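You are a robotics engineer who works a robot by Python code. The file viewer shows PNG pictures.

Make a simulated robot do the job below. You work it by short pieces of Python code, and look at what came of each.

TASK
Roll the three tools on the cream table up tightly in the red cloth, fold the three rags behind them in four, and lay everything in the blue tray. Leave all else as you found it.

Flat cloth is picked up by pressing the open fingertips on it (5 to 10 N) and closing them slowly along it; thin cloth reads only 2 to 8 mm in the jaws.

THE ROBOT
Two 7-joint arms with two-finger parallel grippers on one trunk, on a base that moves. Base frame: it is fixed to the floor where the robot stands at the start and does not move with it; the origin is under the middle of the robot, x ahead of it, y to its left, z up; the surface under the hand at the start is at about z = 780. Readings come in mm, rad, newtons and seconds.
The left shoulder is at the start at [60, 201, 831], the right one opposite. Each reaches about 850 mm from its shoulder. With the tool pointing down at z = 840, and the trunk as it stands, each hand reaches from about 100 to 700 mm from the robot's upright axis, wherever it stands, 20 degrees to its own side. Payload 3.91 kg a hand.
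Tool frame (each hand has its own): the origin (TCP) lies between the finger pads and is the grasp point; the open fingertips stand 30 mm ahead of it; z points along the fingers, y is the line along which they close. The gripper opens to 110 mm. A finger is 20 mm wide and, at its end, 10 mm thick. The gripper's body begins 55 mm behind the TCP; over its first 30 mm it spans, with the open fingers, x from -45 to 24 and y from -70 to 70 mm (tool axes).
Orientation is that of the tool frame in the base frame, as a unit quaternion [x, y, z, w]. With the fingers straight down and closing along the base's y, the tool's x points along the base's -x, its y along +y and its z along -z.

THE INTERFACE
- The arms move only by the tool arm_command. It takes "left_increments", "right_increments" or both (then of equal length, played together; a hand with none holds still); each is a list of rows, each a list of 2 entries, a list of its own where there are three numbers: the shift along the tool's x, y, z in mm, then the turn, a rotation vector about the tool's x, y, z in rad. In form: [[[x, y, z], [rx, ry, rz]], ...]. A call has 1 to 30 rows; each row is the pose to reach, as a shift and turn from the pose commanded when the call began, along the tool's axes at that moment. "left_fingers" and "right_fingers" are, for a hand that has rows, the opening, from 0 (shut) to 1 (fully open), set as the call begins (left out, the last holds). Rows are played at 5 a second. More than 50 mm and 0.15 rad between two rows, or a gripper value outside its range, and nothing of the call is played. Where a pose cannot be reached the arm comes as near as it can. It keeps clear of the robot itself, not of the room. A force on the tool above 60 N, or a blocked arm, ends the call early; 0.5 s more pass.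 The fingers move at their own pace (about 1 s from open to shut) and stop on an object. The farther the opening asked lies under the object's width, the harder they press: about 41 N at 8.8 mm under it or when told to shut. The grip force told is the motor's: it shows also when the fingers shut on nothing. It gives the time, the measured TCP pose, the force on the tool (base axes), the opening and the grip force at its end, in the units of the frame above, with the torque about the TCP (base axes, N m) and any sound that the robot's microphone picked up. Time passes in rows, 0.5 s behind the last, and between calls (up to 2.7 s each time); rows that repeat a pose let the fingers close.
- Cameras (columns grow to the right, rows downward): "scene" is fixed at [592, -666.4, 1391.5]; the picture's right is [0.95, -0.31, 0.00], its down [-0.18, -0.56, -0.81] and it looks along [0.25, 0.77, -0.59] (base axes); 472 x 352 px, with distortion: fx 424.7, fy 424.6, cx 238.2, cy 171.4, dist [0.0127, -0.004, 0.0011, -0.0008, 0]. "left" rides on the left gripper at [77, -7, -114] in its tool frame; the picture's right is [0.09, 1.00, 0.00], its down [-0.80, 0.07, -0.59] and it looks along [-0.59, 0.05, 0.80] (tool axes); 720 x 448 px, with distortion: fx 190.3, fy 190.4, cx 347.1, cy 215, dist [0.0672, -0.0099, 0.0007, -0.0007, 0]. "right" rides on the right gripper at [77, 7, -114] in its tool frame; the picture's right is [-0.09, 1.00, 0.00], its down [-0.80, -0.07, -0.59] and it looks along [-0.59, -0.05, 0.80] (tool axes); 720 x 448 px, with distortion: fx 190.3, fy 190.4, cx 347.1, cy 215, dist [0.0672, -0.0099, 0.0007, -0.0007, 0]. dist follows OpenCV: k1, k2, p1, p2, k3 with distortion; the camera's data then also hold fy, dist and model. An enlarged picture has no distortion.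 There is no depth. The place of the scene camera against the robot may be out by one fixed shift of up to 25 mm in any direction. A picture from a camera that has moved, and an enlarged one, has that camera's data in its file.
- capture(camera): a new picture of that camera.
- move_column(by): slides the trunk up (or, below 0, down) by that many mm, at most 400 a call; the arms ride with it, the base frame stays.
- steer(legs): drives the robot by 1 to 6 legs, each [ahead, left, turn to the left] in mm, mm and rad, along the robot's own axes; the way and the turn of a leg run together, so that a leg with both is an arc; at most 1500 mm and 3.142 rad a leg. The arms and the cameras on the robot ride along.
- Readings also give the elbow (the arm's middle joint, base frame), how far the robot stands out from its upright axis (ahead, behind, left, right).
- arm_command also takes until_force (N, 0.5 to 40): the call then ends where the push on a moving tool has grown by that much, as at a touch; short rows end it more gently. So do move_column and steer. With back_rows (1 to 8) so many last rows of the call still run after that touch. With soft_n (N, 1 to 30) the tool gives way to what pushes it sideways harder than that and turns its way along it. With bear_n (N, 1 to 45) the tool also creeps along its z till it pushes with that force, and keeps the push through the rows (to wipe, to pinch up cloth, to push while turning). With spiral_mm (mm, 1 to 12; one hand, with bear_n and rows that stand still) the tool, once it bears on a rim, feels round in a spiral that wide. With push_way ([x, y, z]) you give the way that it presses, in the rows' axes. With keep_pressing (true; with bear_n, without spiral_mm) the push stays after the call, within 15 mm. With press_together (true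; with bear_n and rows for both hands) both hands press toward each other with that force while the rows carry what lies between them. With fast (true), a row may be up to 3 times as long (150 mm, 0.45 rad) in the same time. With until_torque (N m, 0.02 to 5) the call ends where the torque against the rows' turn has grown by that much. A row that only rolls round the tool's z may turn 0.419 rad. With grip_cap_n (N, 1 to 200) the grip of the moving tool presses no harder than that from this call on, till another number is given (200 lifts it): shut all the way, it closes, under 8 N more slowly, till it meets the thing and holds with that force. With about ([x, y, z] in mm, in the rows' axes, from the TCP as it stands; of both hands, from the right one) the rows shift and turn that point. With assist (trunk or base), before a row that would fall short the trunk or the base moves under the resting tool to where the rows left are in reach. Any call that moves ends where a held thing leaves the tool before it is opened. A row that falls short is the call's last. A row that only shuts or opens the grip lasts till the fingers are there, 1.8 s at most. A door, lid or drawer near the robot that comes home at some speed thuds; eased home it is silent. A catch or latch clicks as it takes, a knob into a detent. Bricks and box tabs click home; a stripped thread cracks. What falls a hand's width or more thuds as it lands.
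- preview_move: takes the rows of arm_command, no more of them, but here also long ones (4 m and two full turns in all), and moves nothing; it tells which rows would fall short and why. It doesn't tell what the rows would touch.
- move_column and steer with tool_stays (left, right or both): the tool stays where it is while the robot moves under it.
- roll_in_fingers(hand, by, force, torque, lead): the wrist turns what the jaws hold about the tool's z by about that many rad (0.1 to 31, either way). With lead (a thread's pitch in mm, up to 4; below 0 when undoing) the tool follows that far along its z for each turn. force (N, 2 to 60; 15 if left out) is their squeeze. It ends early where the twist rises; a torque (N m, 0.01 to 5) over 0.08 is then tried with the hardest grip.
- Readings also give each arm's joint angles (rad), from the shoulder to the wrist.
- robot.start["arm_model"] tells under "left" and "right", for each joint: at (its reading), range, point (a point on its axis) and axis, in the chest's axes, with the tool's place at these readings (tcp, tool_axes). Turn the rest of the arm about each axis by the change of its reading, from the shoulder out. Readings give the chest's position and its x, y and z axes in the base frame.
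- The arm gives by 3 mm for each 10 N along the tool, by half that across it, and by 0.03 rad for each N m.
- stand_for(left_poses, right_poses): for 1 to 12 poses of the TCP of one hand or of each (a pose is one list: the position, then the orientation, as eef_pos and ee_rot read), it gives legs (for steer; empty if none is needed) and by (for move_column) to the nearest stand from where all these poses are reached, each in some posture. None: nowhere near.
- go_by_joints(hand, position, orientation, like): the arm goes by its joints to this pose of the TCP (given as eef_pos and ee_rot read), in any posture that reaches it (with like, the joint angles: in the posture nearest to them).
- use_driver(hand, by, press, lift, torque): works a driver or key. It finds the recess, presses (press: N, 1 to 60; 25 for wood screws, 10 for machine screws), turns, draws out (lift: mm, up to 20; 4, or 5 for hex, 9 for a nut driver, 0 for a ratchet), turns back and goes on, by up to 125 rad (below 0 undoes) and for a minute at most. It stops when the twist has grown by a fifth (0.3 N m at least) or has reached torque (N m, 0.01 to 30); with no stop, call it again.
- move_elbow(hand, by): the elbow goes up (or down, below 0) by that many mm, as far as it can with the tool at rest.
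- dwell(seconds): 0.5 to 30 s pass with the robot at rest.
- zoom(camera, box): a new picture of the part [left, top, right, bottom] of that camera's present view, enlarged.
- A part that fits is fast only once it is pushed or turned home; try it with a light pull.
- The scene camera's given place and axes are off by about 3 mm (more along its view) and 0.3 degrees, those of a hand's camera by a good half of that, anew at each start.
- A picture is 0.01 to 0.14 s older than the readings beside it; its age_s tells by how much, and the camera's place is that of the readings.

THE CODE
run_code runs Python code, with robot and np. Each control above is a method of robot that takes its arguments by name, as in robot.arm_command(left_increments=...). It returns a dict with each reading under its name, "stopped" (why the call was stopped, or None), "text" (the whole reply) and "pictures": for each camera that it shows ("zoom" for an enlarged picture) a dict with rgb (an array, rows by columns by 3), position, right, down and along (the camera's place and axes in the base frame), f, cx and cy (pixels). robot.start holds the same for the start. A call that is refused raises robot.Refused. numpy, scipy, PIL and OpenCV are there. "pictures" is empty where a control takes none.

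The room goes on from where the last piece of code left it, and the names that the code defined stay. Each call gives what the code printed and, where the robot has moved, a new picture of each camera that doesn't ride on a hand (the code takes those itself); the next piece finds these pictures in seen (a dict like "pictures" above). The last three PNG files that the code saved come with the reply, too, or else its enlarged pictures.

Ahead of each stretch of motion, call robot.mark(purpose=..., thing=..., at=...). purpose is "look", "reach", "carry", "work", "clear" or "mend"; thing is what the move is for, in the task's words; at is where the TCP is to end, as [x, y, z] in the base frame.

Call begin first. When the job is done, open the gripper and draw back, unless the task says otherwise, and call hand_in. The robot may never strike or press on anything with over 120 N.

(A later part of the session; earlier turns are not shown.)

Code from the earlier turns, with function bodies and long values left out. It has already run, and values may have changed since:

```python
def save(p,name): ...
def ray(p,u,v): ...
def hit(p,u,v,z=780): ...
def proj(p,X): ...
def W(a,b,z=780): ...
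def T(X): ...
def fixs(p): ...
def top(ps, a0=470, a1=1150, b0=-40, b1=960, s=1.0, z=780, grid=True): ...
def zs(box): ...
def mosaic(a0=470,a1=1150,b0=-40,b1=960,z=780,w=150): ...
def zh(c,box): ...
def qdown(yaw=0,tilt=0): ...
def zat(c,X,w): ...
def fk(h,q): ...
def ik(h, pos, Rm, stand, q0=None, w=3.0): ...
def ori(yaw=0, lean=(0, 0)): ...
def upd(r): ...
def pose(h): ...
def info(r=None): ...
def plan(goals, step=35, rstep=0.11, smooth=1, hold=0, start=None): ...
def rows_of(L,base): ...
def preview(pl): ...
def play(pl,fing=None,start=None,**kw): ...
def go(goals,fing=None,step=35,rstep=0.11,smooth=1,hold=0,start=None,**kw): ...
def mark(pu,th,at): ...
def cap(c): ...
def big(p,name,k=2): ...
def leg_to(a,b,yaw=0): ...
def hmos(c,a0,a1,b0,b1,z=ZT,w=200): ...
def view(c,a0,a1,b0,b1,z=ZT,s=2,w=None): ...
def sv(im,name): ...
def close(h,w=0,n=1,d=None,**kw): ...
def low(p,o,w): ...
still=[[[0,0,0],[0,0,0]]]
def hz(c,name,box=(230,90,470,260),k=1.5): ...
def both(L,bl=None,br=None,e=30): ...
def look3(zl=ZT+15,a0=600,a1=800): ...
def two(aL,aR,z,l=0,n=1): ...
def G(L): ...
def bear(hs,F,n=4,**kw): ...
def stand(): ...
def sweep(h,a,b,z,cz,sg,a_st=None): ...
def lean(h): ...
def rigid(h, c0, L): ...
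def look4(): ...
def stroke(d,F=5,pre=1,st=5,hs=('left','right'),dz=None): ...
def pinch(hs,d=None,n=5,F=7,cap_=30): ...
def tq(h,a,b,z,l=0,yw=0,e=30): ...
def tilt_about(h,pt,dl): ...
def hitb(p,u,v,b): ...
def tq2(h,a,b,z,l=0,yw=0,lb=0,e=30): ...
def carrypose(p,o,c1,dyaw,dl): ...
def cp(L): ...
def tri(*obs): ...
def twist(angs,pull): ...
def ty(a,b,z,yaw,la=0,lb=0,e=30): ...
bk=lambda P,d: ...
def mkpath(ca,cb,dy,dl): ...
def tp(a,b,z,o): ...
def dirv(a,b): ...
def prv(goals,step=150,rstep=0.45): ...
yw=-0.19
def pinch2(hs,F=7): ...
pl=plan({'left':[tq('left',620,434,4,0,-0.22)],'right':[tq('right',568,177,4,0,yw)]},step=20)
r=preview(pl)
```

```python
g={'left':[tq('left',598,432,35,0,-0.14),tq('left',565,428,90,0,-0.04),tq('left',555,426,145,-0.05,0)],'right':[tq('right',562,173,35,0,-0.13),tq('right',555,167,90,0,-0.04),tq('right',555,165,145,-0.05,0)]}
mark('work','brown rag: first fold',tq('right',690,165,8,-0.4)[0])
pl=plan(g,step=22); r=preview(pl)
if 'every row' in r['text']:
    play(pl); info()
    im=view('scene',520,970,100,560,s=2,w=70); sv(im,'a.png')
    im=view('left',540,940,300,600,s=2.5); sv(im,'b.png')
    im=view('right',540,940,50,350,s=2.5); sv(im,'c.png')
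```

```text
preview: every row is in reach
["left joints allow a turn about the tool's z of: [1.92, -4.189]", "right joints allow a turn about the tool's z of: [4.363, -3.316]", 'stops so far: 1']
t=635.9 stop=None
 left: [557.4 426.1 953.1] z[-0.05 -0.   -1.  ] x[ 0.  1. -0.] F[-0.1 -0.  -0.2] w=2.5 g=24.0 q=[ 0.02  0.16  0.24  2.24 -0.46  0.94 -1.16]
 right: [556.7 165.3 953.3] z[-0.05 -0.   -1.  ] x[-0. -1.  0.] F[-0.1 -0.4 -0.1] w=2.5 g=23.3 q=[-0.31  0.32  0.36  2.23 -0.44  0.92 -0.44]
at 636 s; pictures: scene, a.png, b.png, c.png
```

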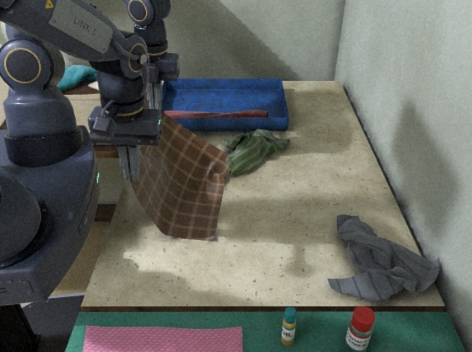

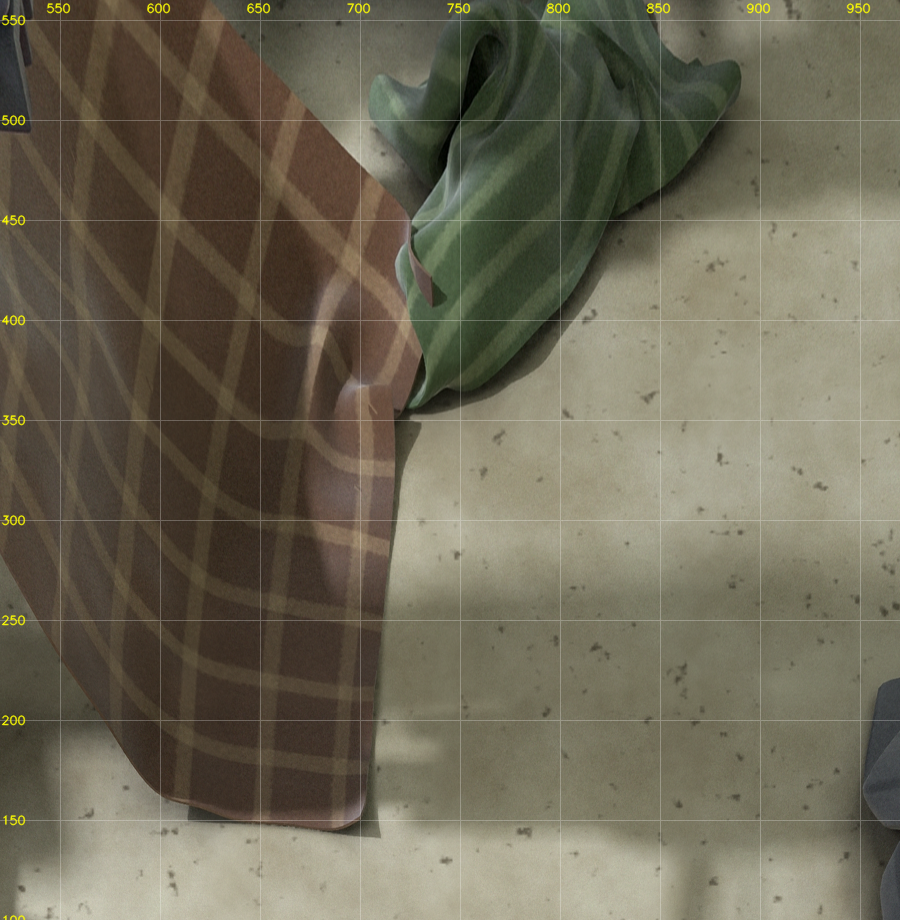

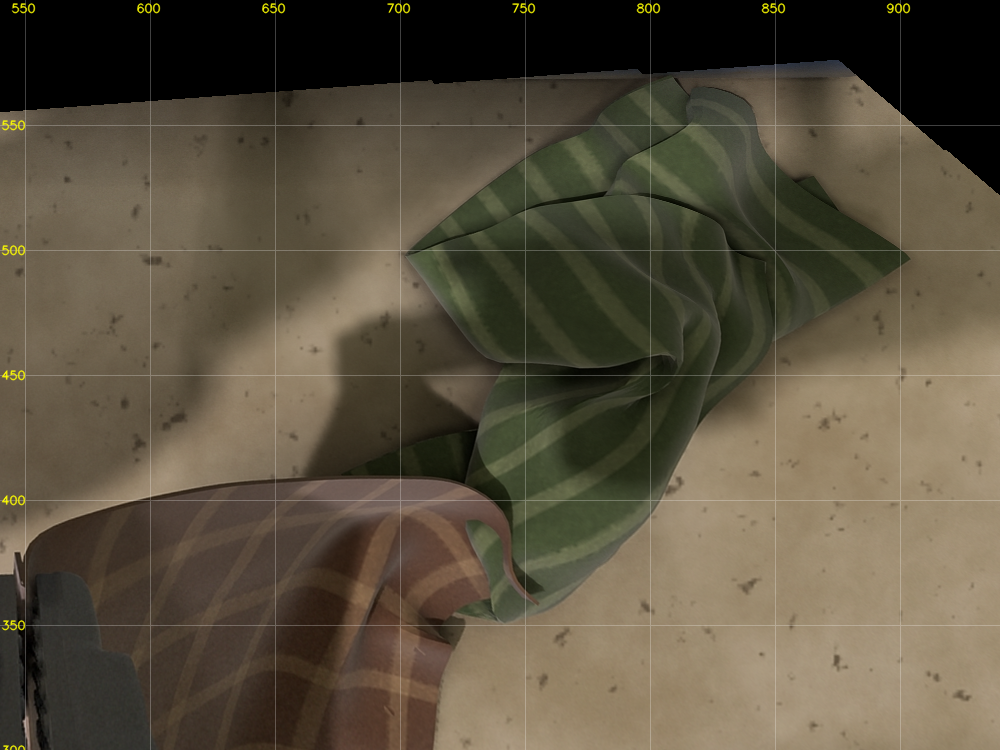

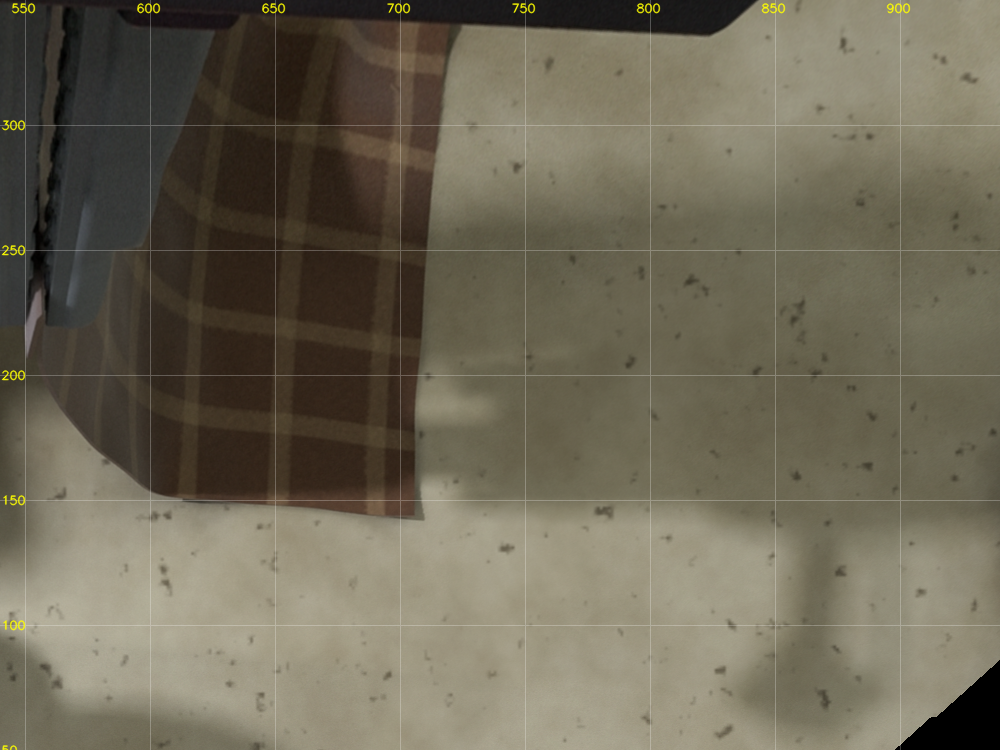

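```python
g={'left':[tq('left',592,424,128,-0.12,-0.02),tq('left',636,423,100,-0.22,-0.04),tq('left',678,421,60,-0.3,-0.06),tq('left',702,420,22,-0.35,-0.07)],
   'right':[tq('right',582,163,126,-0.12,-0.02),tq('right',620,162,97,-0.22,-0.04),tq('right',660,160,54,-0.3,-0.06),tq('right',683,159,10,-0.35,-0.07)]}
pl=plan(g,step=22); r=preview(pl)
if 'every row' in r['text']:
    play(pl); info()
    im=view('scene',520,970,100,560,s=2,w=70); sv(im,'a.png')
    im=view('left',540,840,330,500,s=3); sv(im,'b.png')
    im=view('right',540,840,80,250,s=3); sv(im,'c.png')
```

```text
preview: every row is in reach
["left joints allow a turn about the tool's z of: [2.094, -5.411]", "right joints allow a turn about the tool's z of: [4.887, -2.618]", 'stops so far: 1']
t=639.1 stop=None
 left: [711.8 420.5 829.8] z[-0.34  0.02 -0.94] x[0.06 1.   0.  ] F[-0.   0.1  0. ] w=2.5 g=24.8 q=[ 0.02  0.92  0.16  1.52 -0.52  1.18 -1.26]
 right: [693.  157.8 817.4] z[-0.34  0.03 -0.94] x[-0.07 -1.   -0.  ] F[-1.1 -1.1  0. ] w=2.5 g=23.5 q=[-0.03  0.92  0.22  1.7  -0.44  0.99 -0.8 ]
at 639 s; pictures: scene, a.png, b.png, c.png
```

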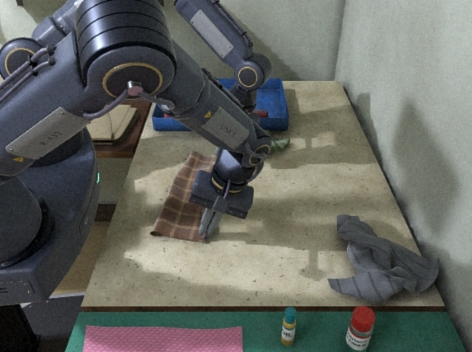

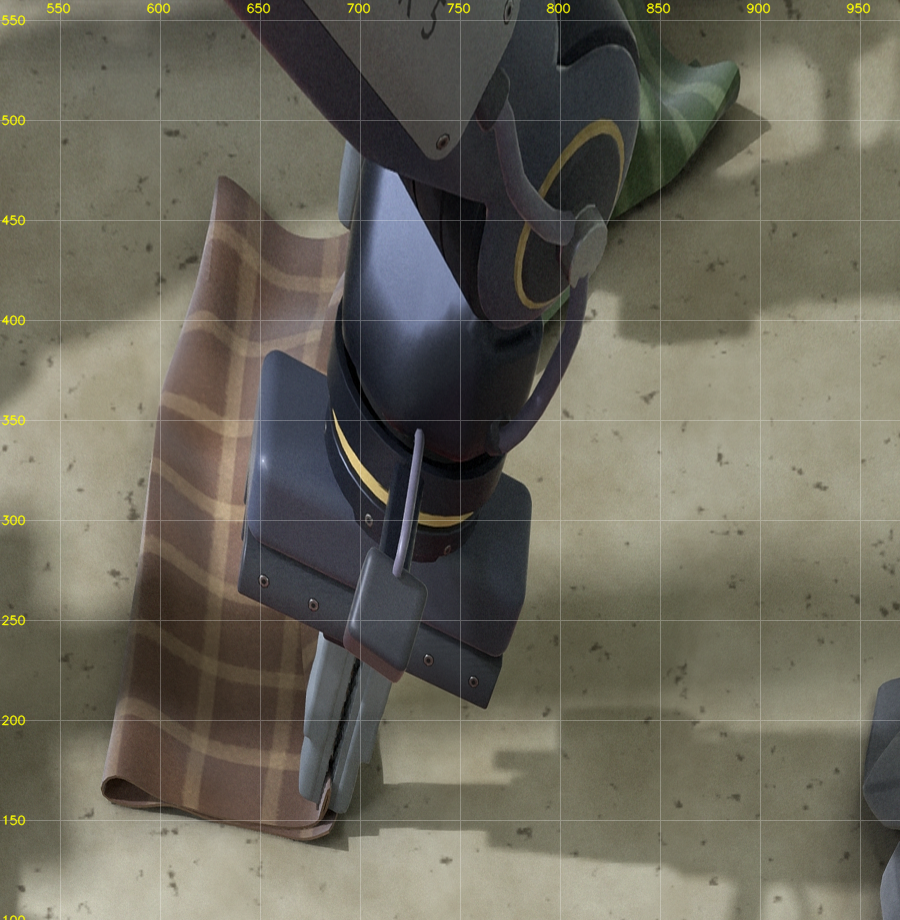

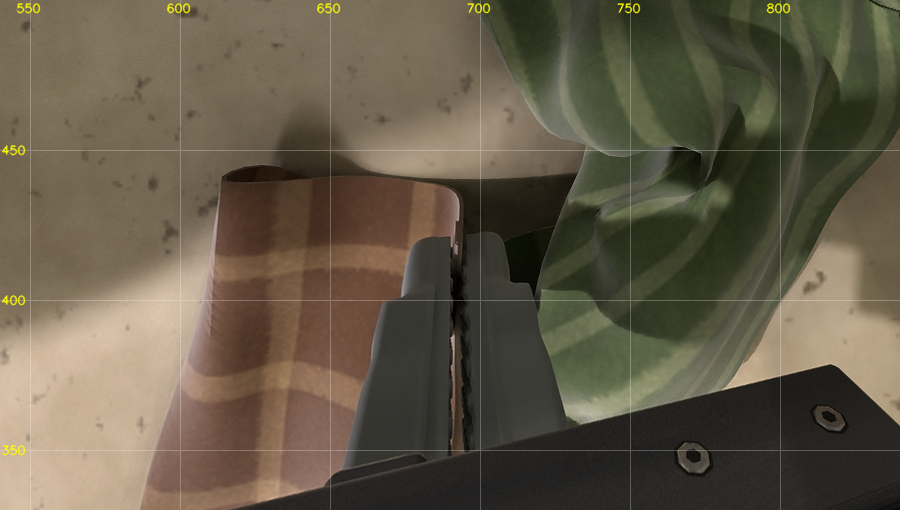

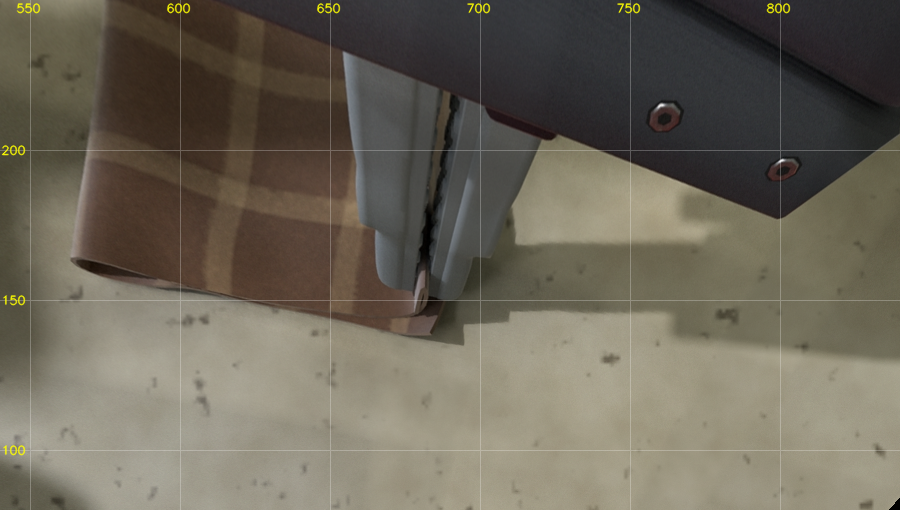

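```python
go({'left':[tq('left',700,420,20,-0.35,-0.1)],'right':[tq('right',667,158,10,-0.35,-0.12)]},step=9); info()
im=view('right',540,760,90,230,s=4); sv(im,'c.png')
```

```text
["left joints allow a turn about the tool's z of: [1.92, -5.411]", "right joints allow a turn about the tool's z of: [4.887, -2.793]", 'stops so far: 1']
t=640.2 stop=None
 left: [711.1 419.5 828.3] z[-0.35  0.04 -0.94] x[0.1  0.99 0.  ] F[-0.1  0.3 -0.3] w=2.5 g=24.8 q=[ 0.02  0.93  0.16  1.52 -0.54  1.18 -1.29]
 right: [677.7 157.3 818.9] z[-0.34  0.04 -0.94] x[-0.12 -0.99  0.01] F[-1.  -0.8 -0.3] w=2.5 g=23.3 q=[-0.04  0.89  0.21  1.76 -0.43  0.95 -0.74]
at 640 s; pictures: scene, c.png
```

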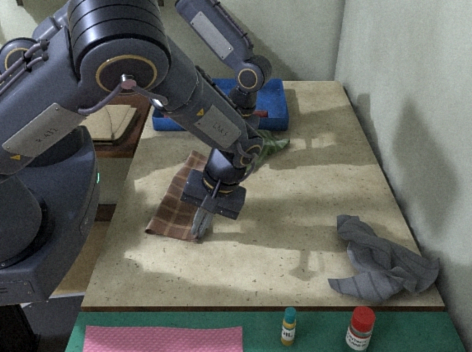

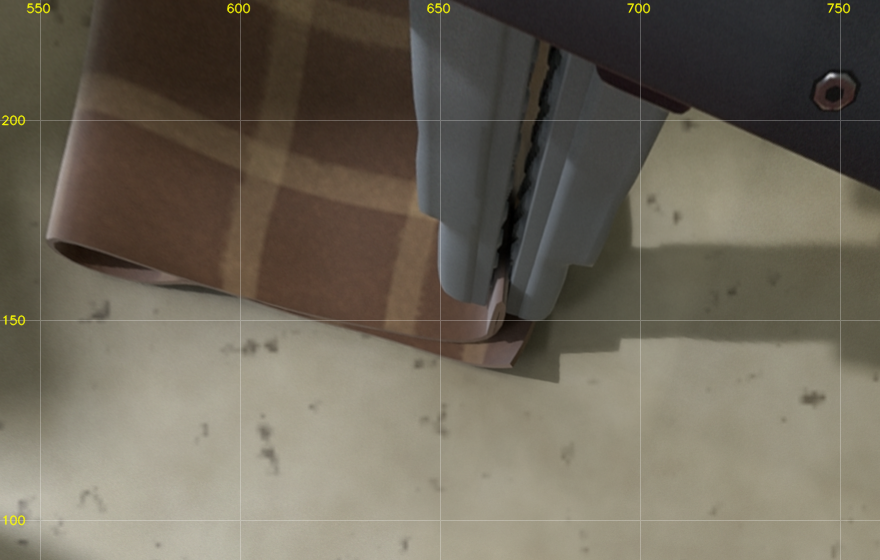

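```python
mark('clear','brown rag',tq('right',682,158,50,-0.3,-0.12)[0])
L0,R0=pose('left'),pose('right')
go({'left':[bk(L0,2),bk(L0,8),bk(L0,45)],'right':[bk(R0,2),bk(R0,8),bk(R0,42)]},fing={'left':26,'right':26},step=14,smooth=0)
mark('reach','right end of the folded brown rag',ty(618,170,4,-0.24)[0])
pl=plan({'left':[tq('left',770,440,120,-0.15),tq('left',850,470,150,0.0)],'right':[ty(660,160,70,0.7,-0.12),ty(618,168,45,-0.24)]},step=36,rstep=0.14); r=preview(pl)
if 'every row' in r['text']:
    play(pl,fing={'left':46,'right':50}); info()
    im=view('scene',520,970,100,560,s=2,w=70); sv(im,'a.png')
    im=view('left',560,940,330,600,s=2.5); sv(im,'b.png')
    im=view('right',520,720,100,260,s=4); sv(im,'c.png')
```

```text
["left joints allow a turn about the tool's z of: [1.92, -5.411]", "right joints allow a turn about the tool's z of: [4.887, -2.793]", 'stops so far: 1']
preview: every row is in reach
["left joints allow a turn about the tool's z of: [1.745, -5.061]", "right joints allow a turn about the tool's z of: [3.316, -4.887]", 'stops so far: 1']
t=645.3 stop=None
 left: [850.3 469.5 959.9] z[-0.  0. -1.] x[0. 1. 0.] F[0.2 0.5 0. ] w=45.6 g=0.1 q=[ 0.01  0.85  0.2   1.08 -0.52  1.31 -1.41]
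 right: [617.9 168.2 855. ] z[-0.  0. -1.] x[-0.97  0.24  0.  ] F[-2.1 -5.1 -3.2] w=49.6 g=0.1 q=[-0.71  0.67 -0.33  2.17 -0.24  0.49  1.02]
at 645 s; pictures: scene, a.png, b.png, c.png
```

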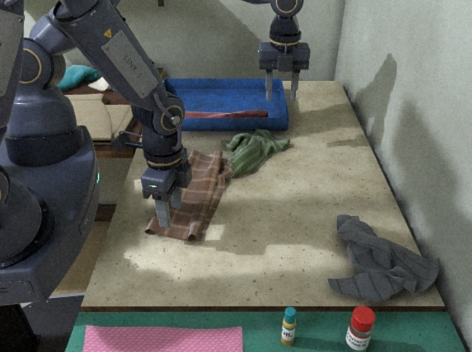

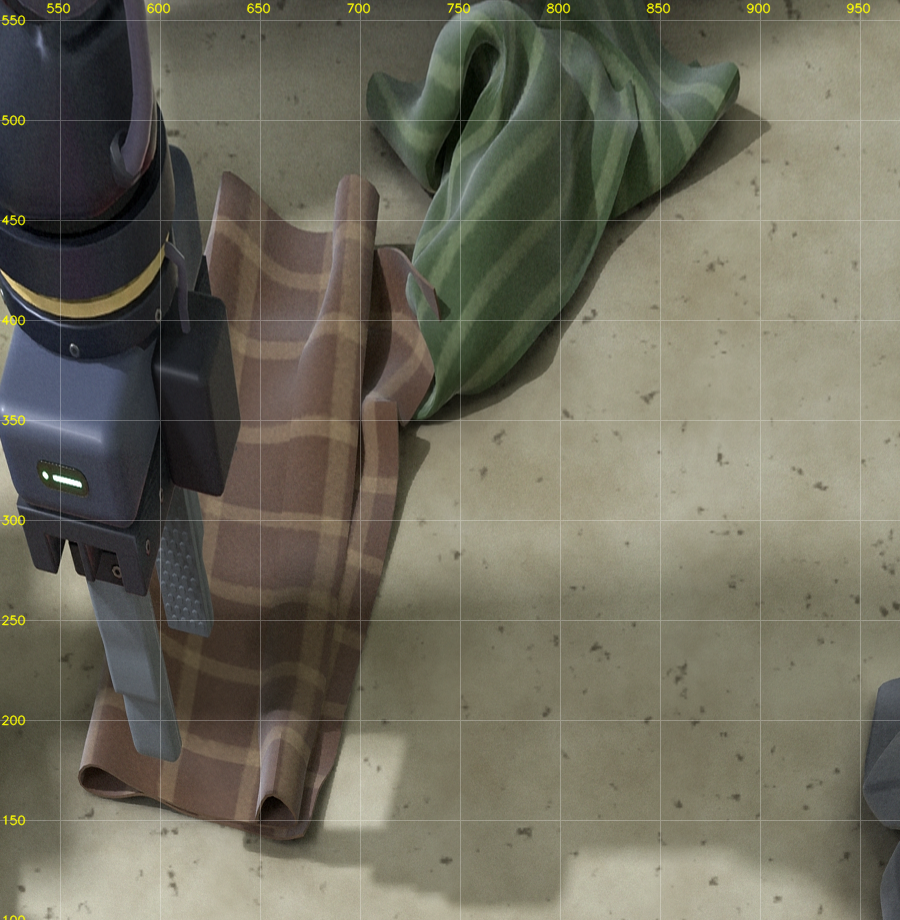

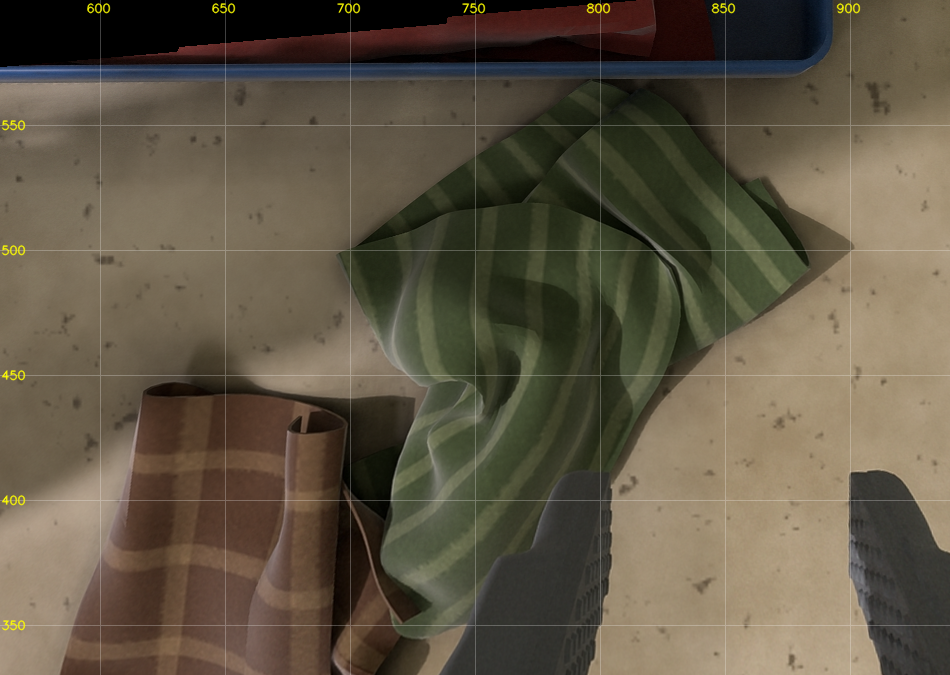

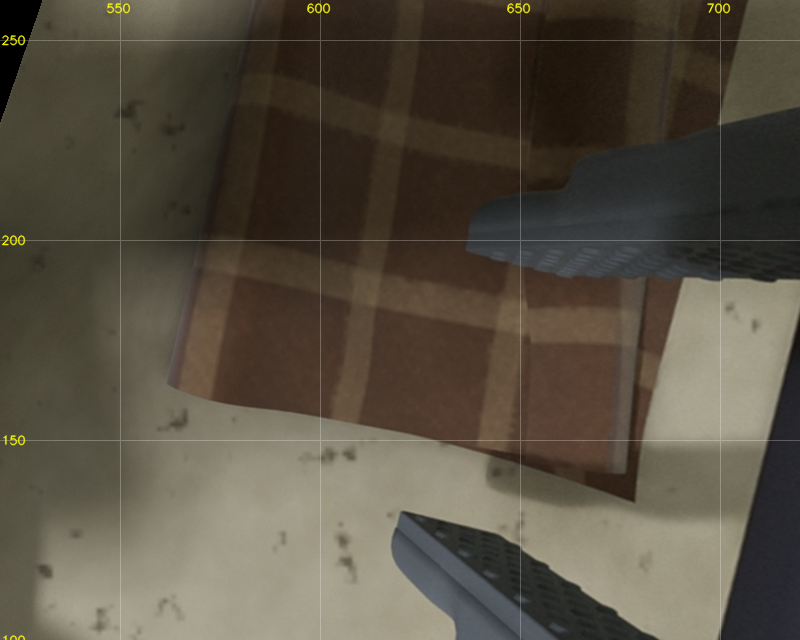

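```python
go({'right':[ty(624,170,5,-0.24)]},step=20)
pinch2(['right']); info()
z=zh('right',[230,80,470,260]); big(z,'c.png',1.3)
zS=zs([135,190,225,257]); big(zS,'a.png',2)
```

```text
["right joints allow a turn about the tool's z of: [3.316, -4.887]", 'stops so far: 1']
t=651.6 stop=None
 left: [849.8 469.6 960.3] z[-0.  0. -1.] x[0. 1. 0.] F[ 0.1  0.1 -0.4] w=45.6 g=0.1 q=[ 0.01  0.85  0.2   1.08 -0.52  1.31 -1.41]
 right: [624.7 170.4 811.8] z[ 0.01  0.01 -1.  ] x[-0.97  0.24 -0.  ] F[-2.7 -5.7  7.8] w=4.4 g=25.4 q=[-0.65  0.81 -0.32  2.15 -0.24  0.35  1.  ]
at 652 s; pictures: scene, c.png, a.png
```

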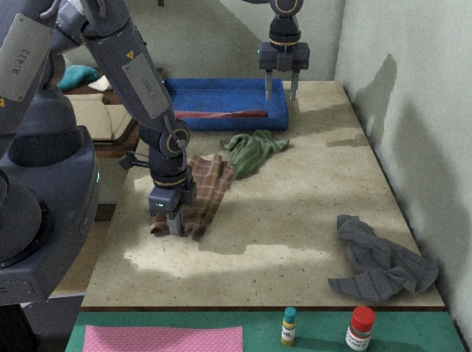

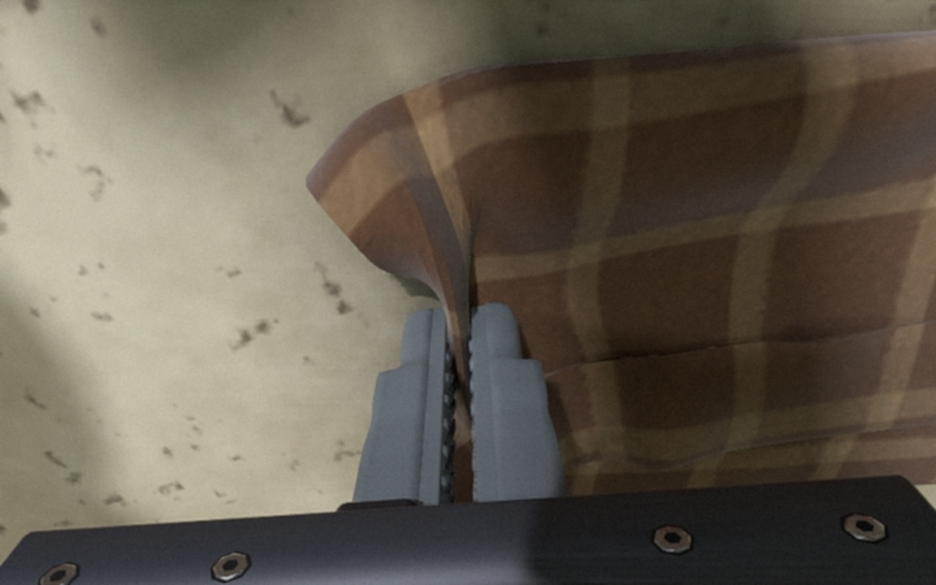

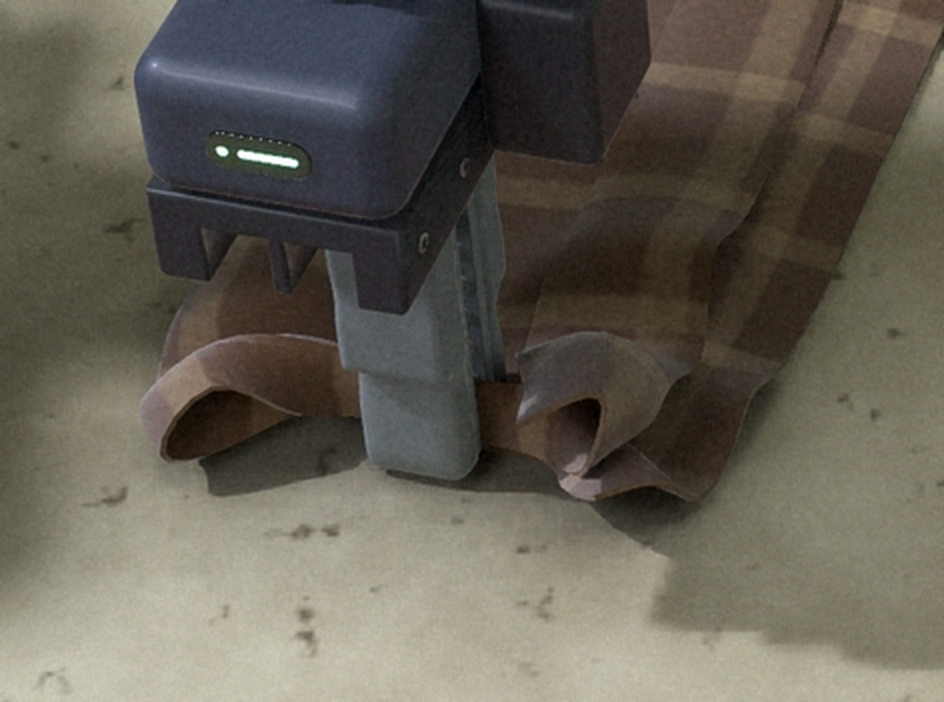

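```python
O=np.array([620,152.5]); u=np.array([0.175,0.985]); u/=np.linalg.norm(u)
def S(s,z,l=0,yaw=-0.19,off=0):
    p=O+u*s+off*np.array([u[1],-u[0]]); return ty(p[0],p[1],z,yaw,l*u[0],l*u[1])
mark('work','brown rag: second fold',S(266,14,-0.35)[0])
pl=plan({'right':[S(35,45,0.1,-0.22),S(85,100,0.05),S(150,122,-0.1),S(208,103,-0.22),S(245,64,-0.3)]},step=24); r=preview(pl)
if 'every row' in r['text']:
    play(pl); info()
    im=view('scene',520,970,100,560,s=2,w=70); sv(im,'a.png')
    im=view('left',560,860,250,500,s=3); sv(im,'b.png')
    pr_=cap('right'); big(pr_,'c.png',1.4)
```

```text
preview: every row is in reach
["right joints allow a turn about the tool's z of: [2.269, -4.712]", 'stops so far: 1']
t=656.2 stop=None
 left: [850.  470.1 960. ] z[-0.  0. -1.] x[0. 1. 0.] F[ 0.3  0.5 -0.2] w=45.6 g=0.0 q=[ 0.01  0.85  0.2   1.08 -0.52  1.31 -1.41]
 right: [664.  402.5 868. ] z[-0.05 -0.3  -0.95] x[-0.98  0.19 -0.  ] F[-1.8 -5.3 -3.6] w=4.4 g=24.8 q=[-0.93  1.27 -0.22  1.1  -0.15  1.32  1.22]
at 656 s; pictures: scene, a.png, b.png, c.png
```

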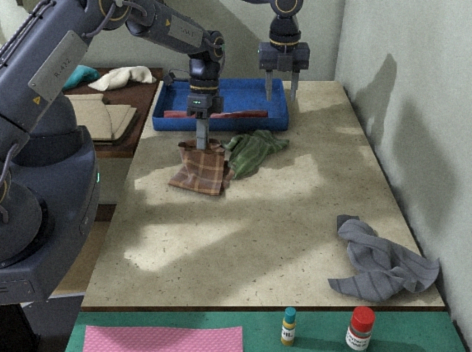

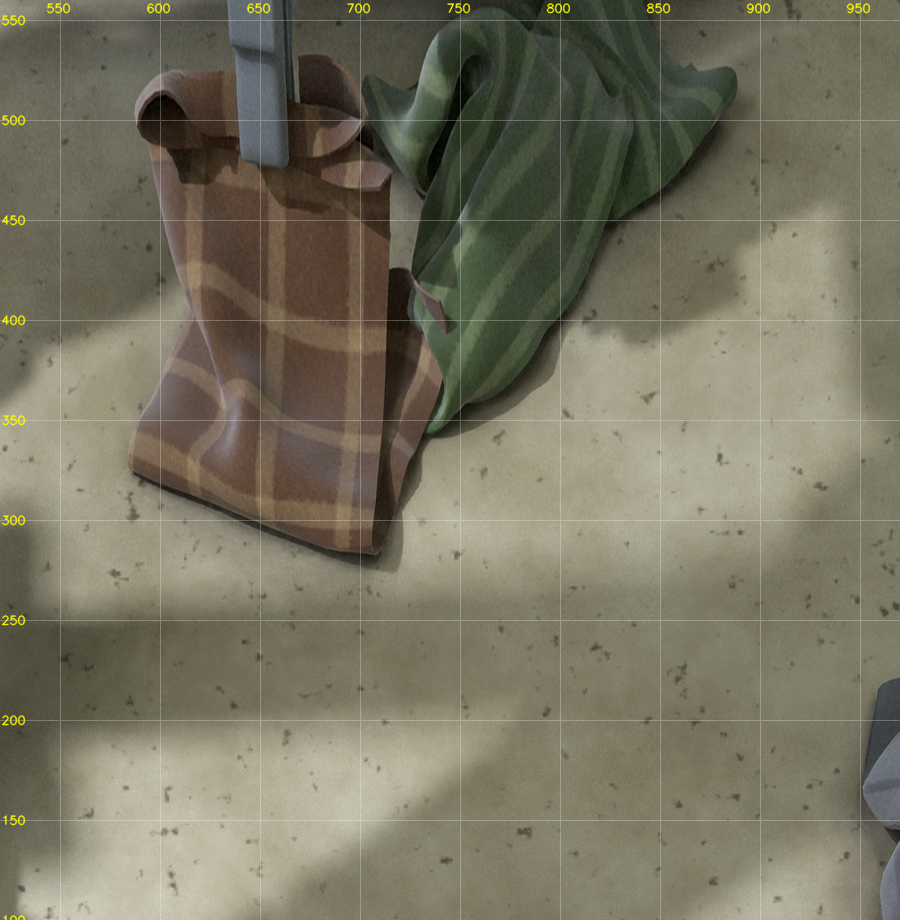

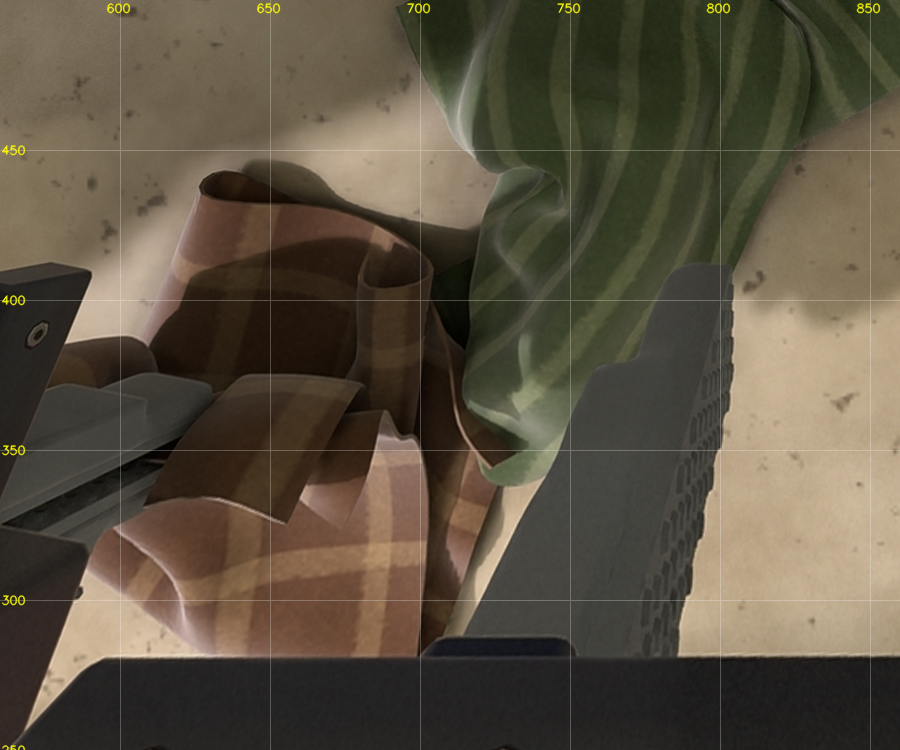

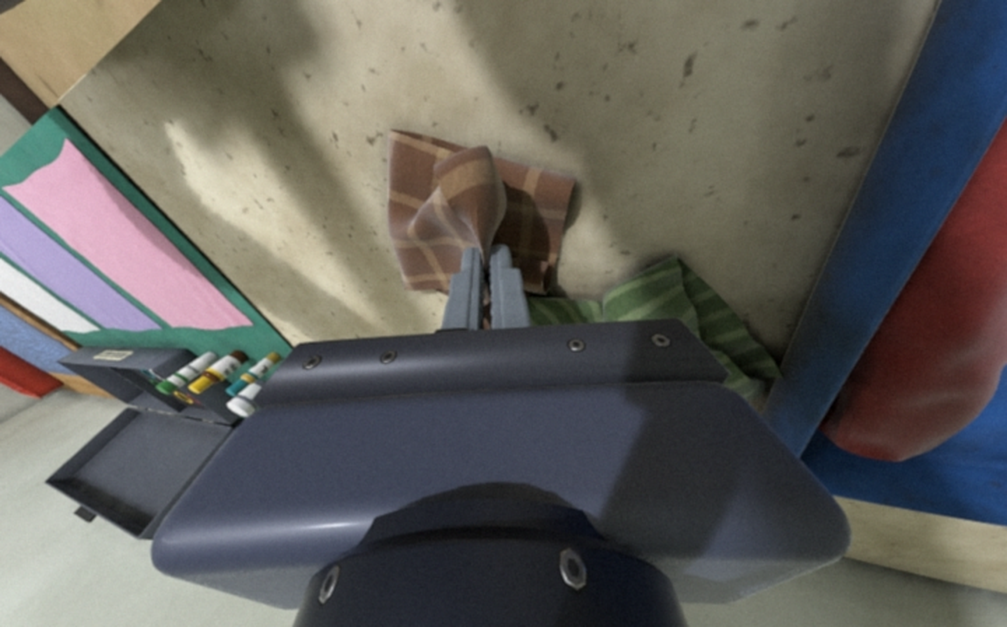

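```python
u2=np.array([0.325,0.946])
Pe=ty(682,411,15,-0.33,-0.45*u2[0],-0.45*u2[1])
pl=plan({'right':[ty(676,406,38,-0.29,-0.4*u2[0],-0.4*u2[1]),Pe]},step=14); r=preview(pl)
if 'every row' in r['text']:
    play(pl); info()
    zS=zs([160,130,250,197]); big(zS,'a.png',2)
    im=view('left',560,860,250,500,s=3); sv(im,'b.png')
    im=view('right',560,760,270,470,s=4); sv(im,'c.png')
```

```text
preview: every row is in reach
["right joints allow a turn about the tool's z of: [1.92, -4.538]", 'stops so far: 1']
t=658.2 stop=None
 left: [849.9 470.  960.1] z[-0.  0. -1.] x[0. 1. 0.] F[-0.3  0.1  0. ] w=45.6 g=0.0 q=[ 0.01  0.85  0.2   1.08 -0.52  1.31 -1.41]
 right: [686.8 423.6 822. ] z[-0.14 -0.41 -0.9 ] x[-0.95  0.32  0.  ] F[-1.9 -5.3 -2.9] w=4.2 g=24.6 q=[-0.86  1.56 -0.24  0.68 -0.12  1.6   1.3 ]
at 658 s; pictures: scene, a.png, b.png, c.png
```

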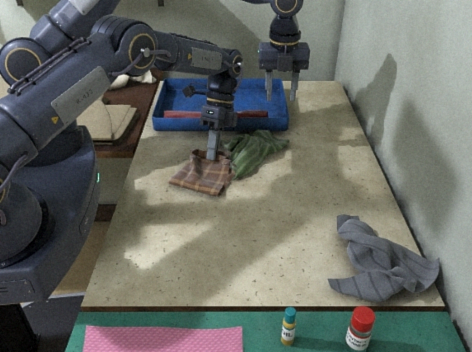

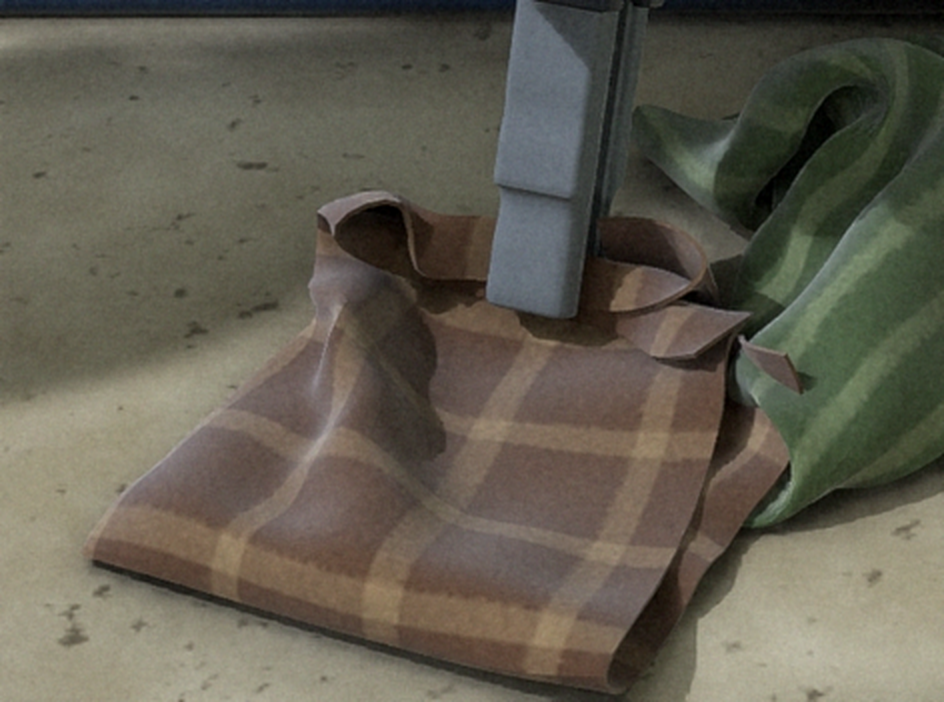

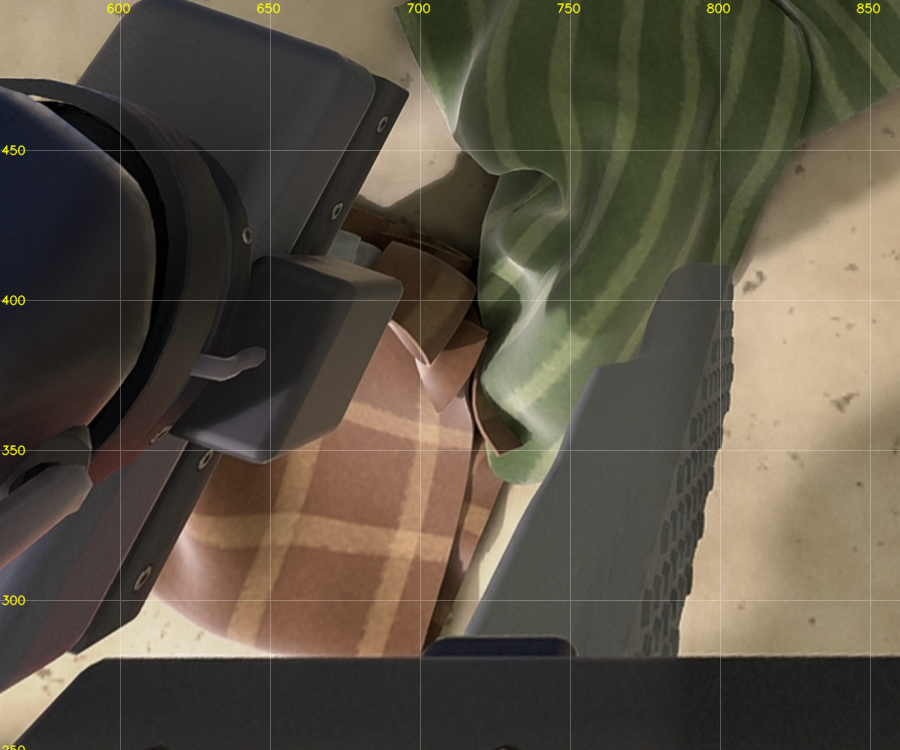

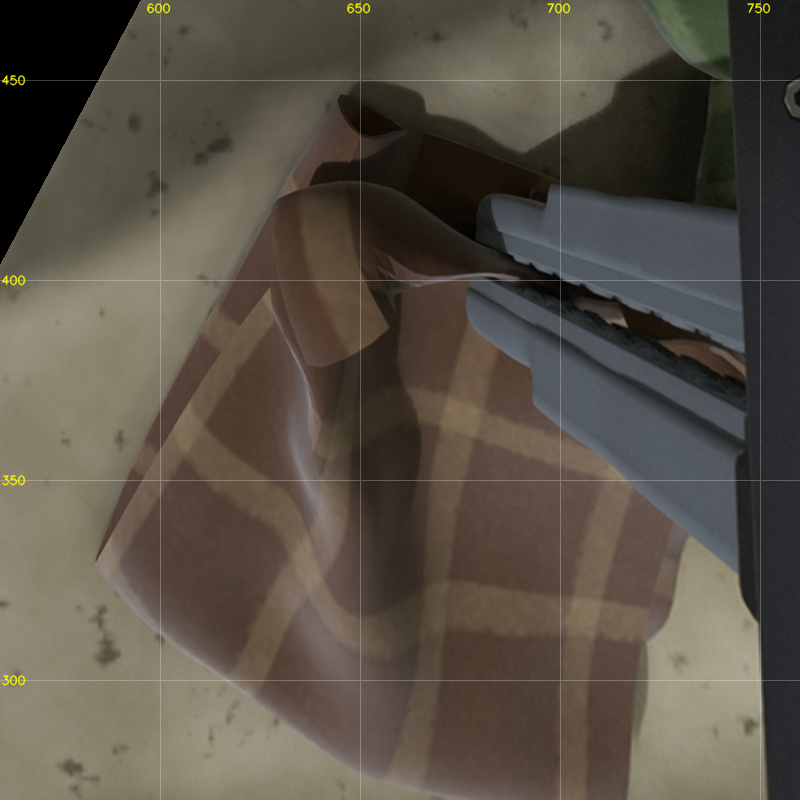

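```python
mark('clear','brown rag',ty(700,440,80,-0.33)[0])
def Q(ds,z,l=-0.45): return ty(680+ds*u2[0],411+ds*u2[1],z,-0.33,l*u2[0],l*u2[1])
pl=plan({'right':[Q(0,16),Q(0,16),Q(2,15,-0.35),Q(16,13,-0.25),Q(32,14,-0.15),Q(42,24,-0.1),Q(40,70,0.0)]},step=14,smooth=0); r=preview(pl)
if 'every row' in r['text']:
    play(pl,fing={'right':22}); info()
    zS=zs([160,130,250,197]); big(zS,'a.png',2)
    im=view('right',560,760,270,470,s=4); sv(im,'c.png')
```

```text
preview: every row is in reach
["right joints allow a turn about the tool's z of: [2.094, -4.712]", 'stops so far: 1']
t=660.6 stop=None
 left: [849.9 470.  960. ] z[-0.  0. -1.] x[0. 1. 0.] F[ 0.1  0.3 -0.1] w=45.6 g=0.0 q=[ 0.01  0.85  0.2   1.08 -0.52  1.31 -1.41]
 right: [692.4 448.9 879.8] z[-0.   -0.01 -1.  ] x[-0.95  0.32  0.  ] F[-2.4 -5.4 -3.3] w=22.3 g=0.0 q=[-0.89  1.22 -0.19  1.1  -0.07  1.09  1.29]
at 661 s; pictures: scene, a.png, c.png
```

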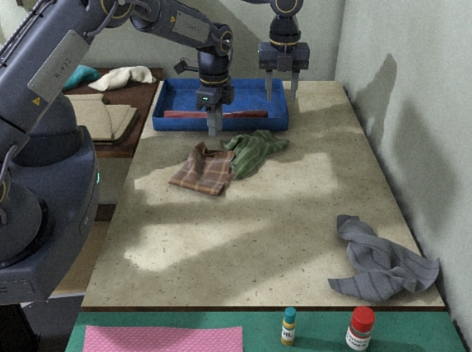

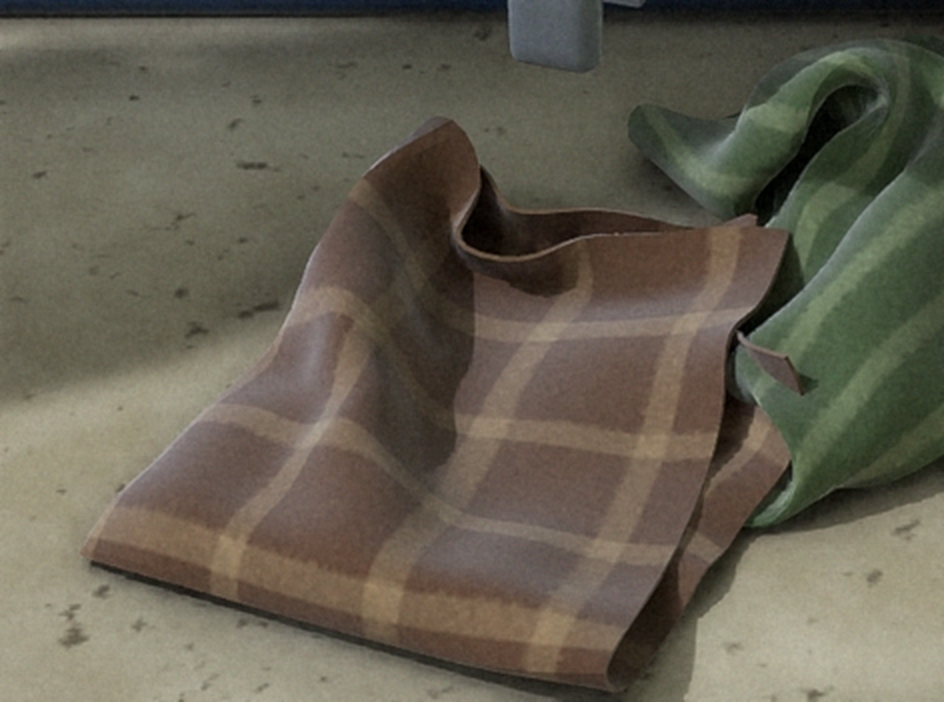

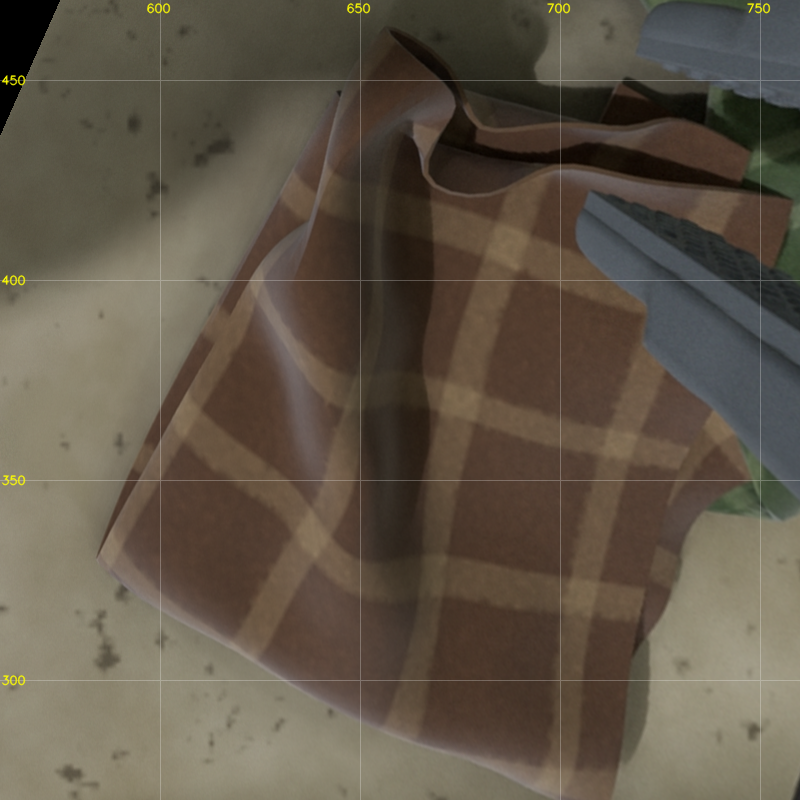

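```python
zS=zs([215,115,305,182]); big(zS,'a.png',2.4)
im=view('left',670,920,330,590,s=4); sv(im,'b.png')
pl_=cap('left'); big(pl_,'c.png',1.5)
```

```text
at 661 s; pictures: a.png, b.png, c.png
```

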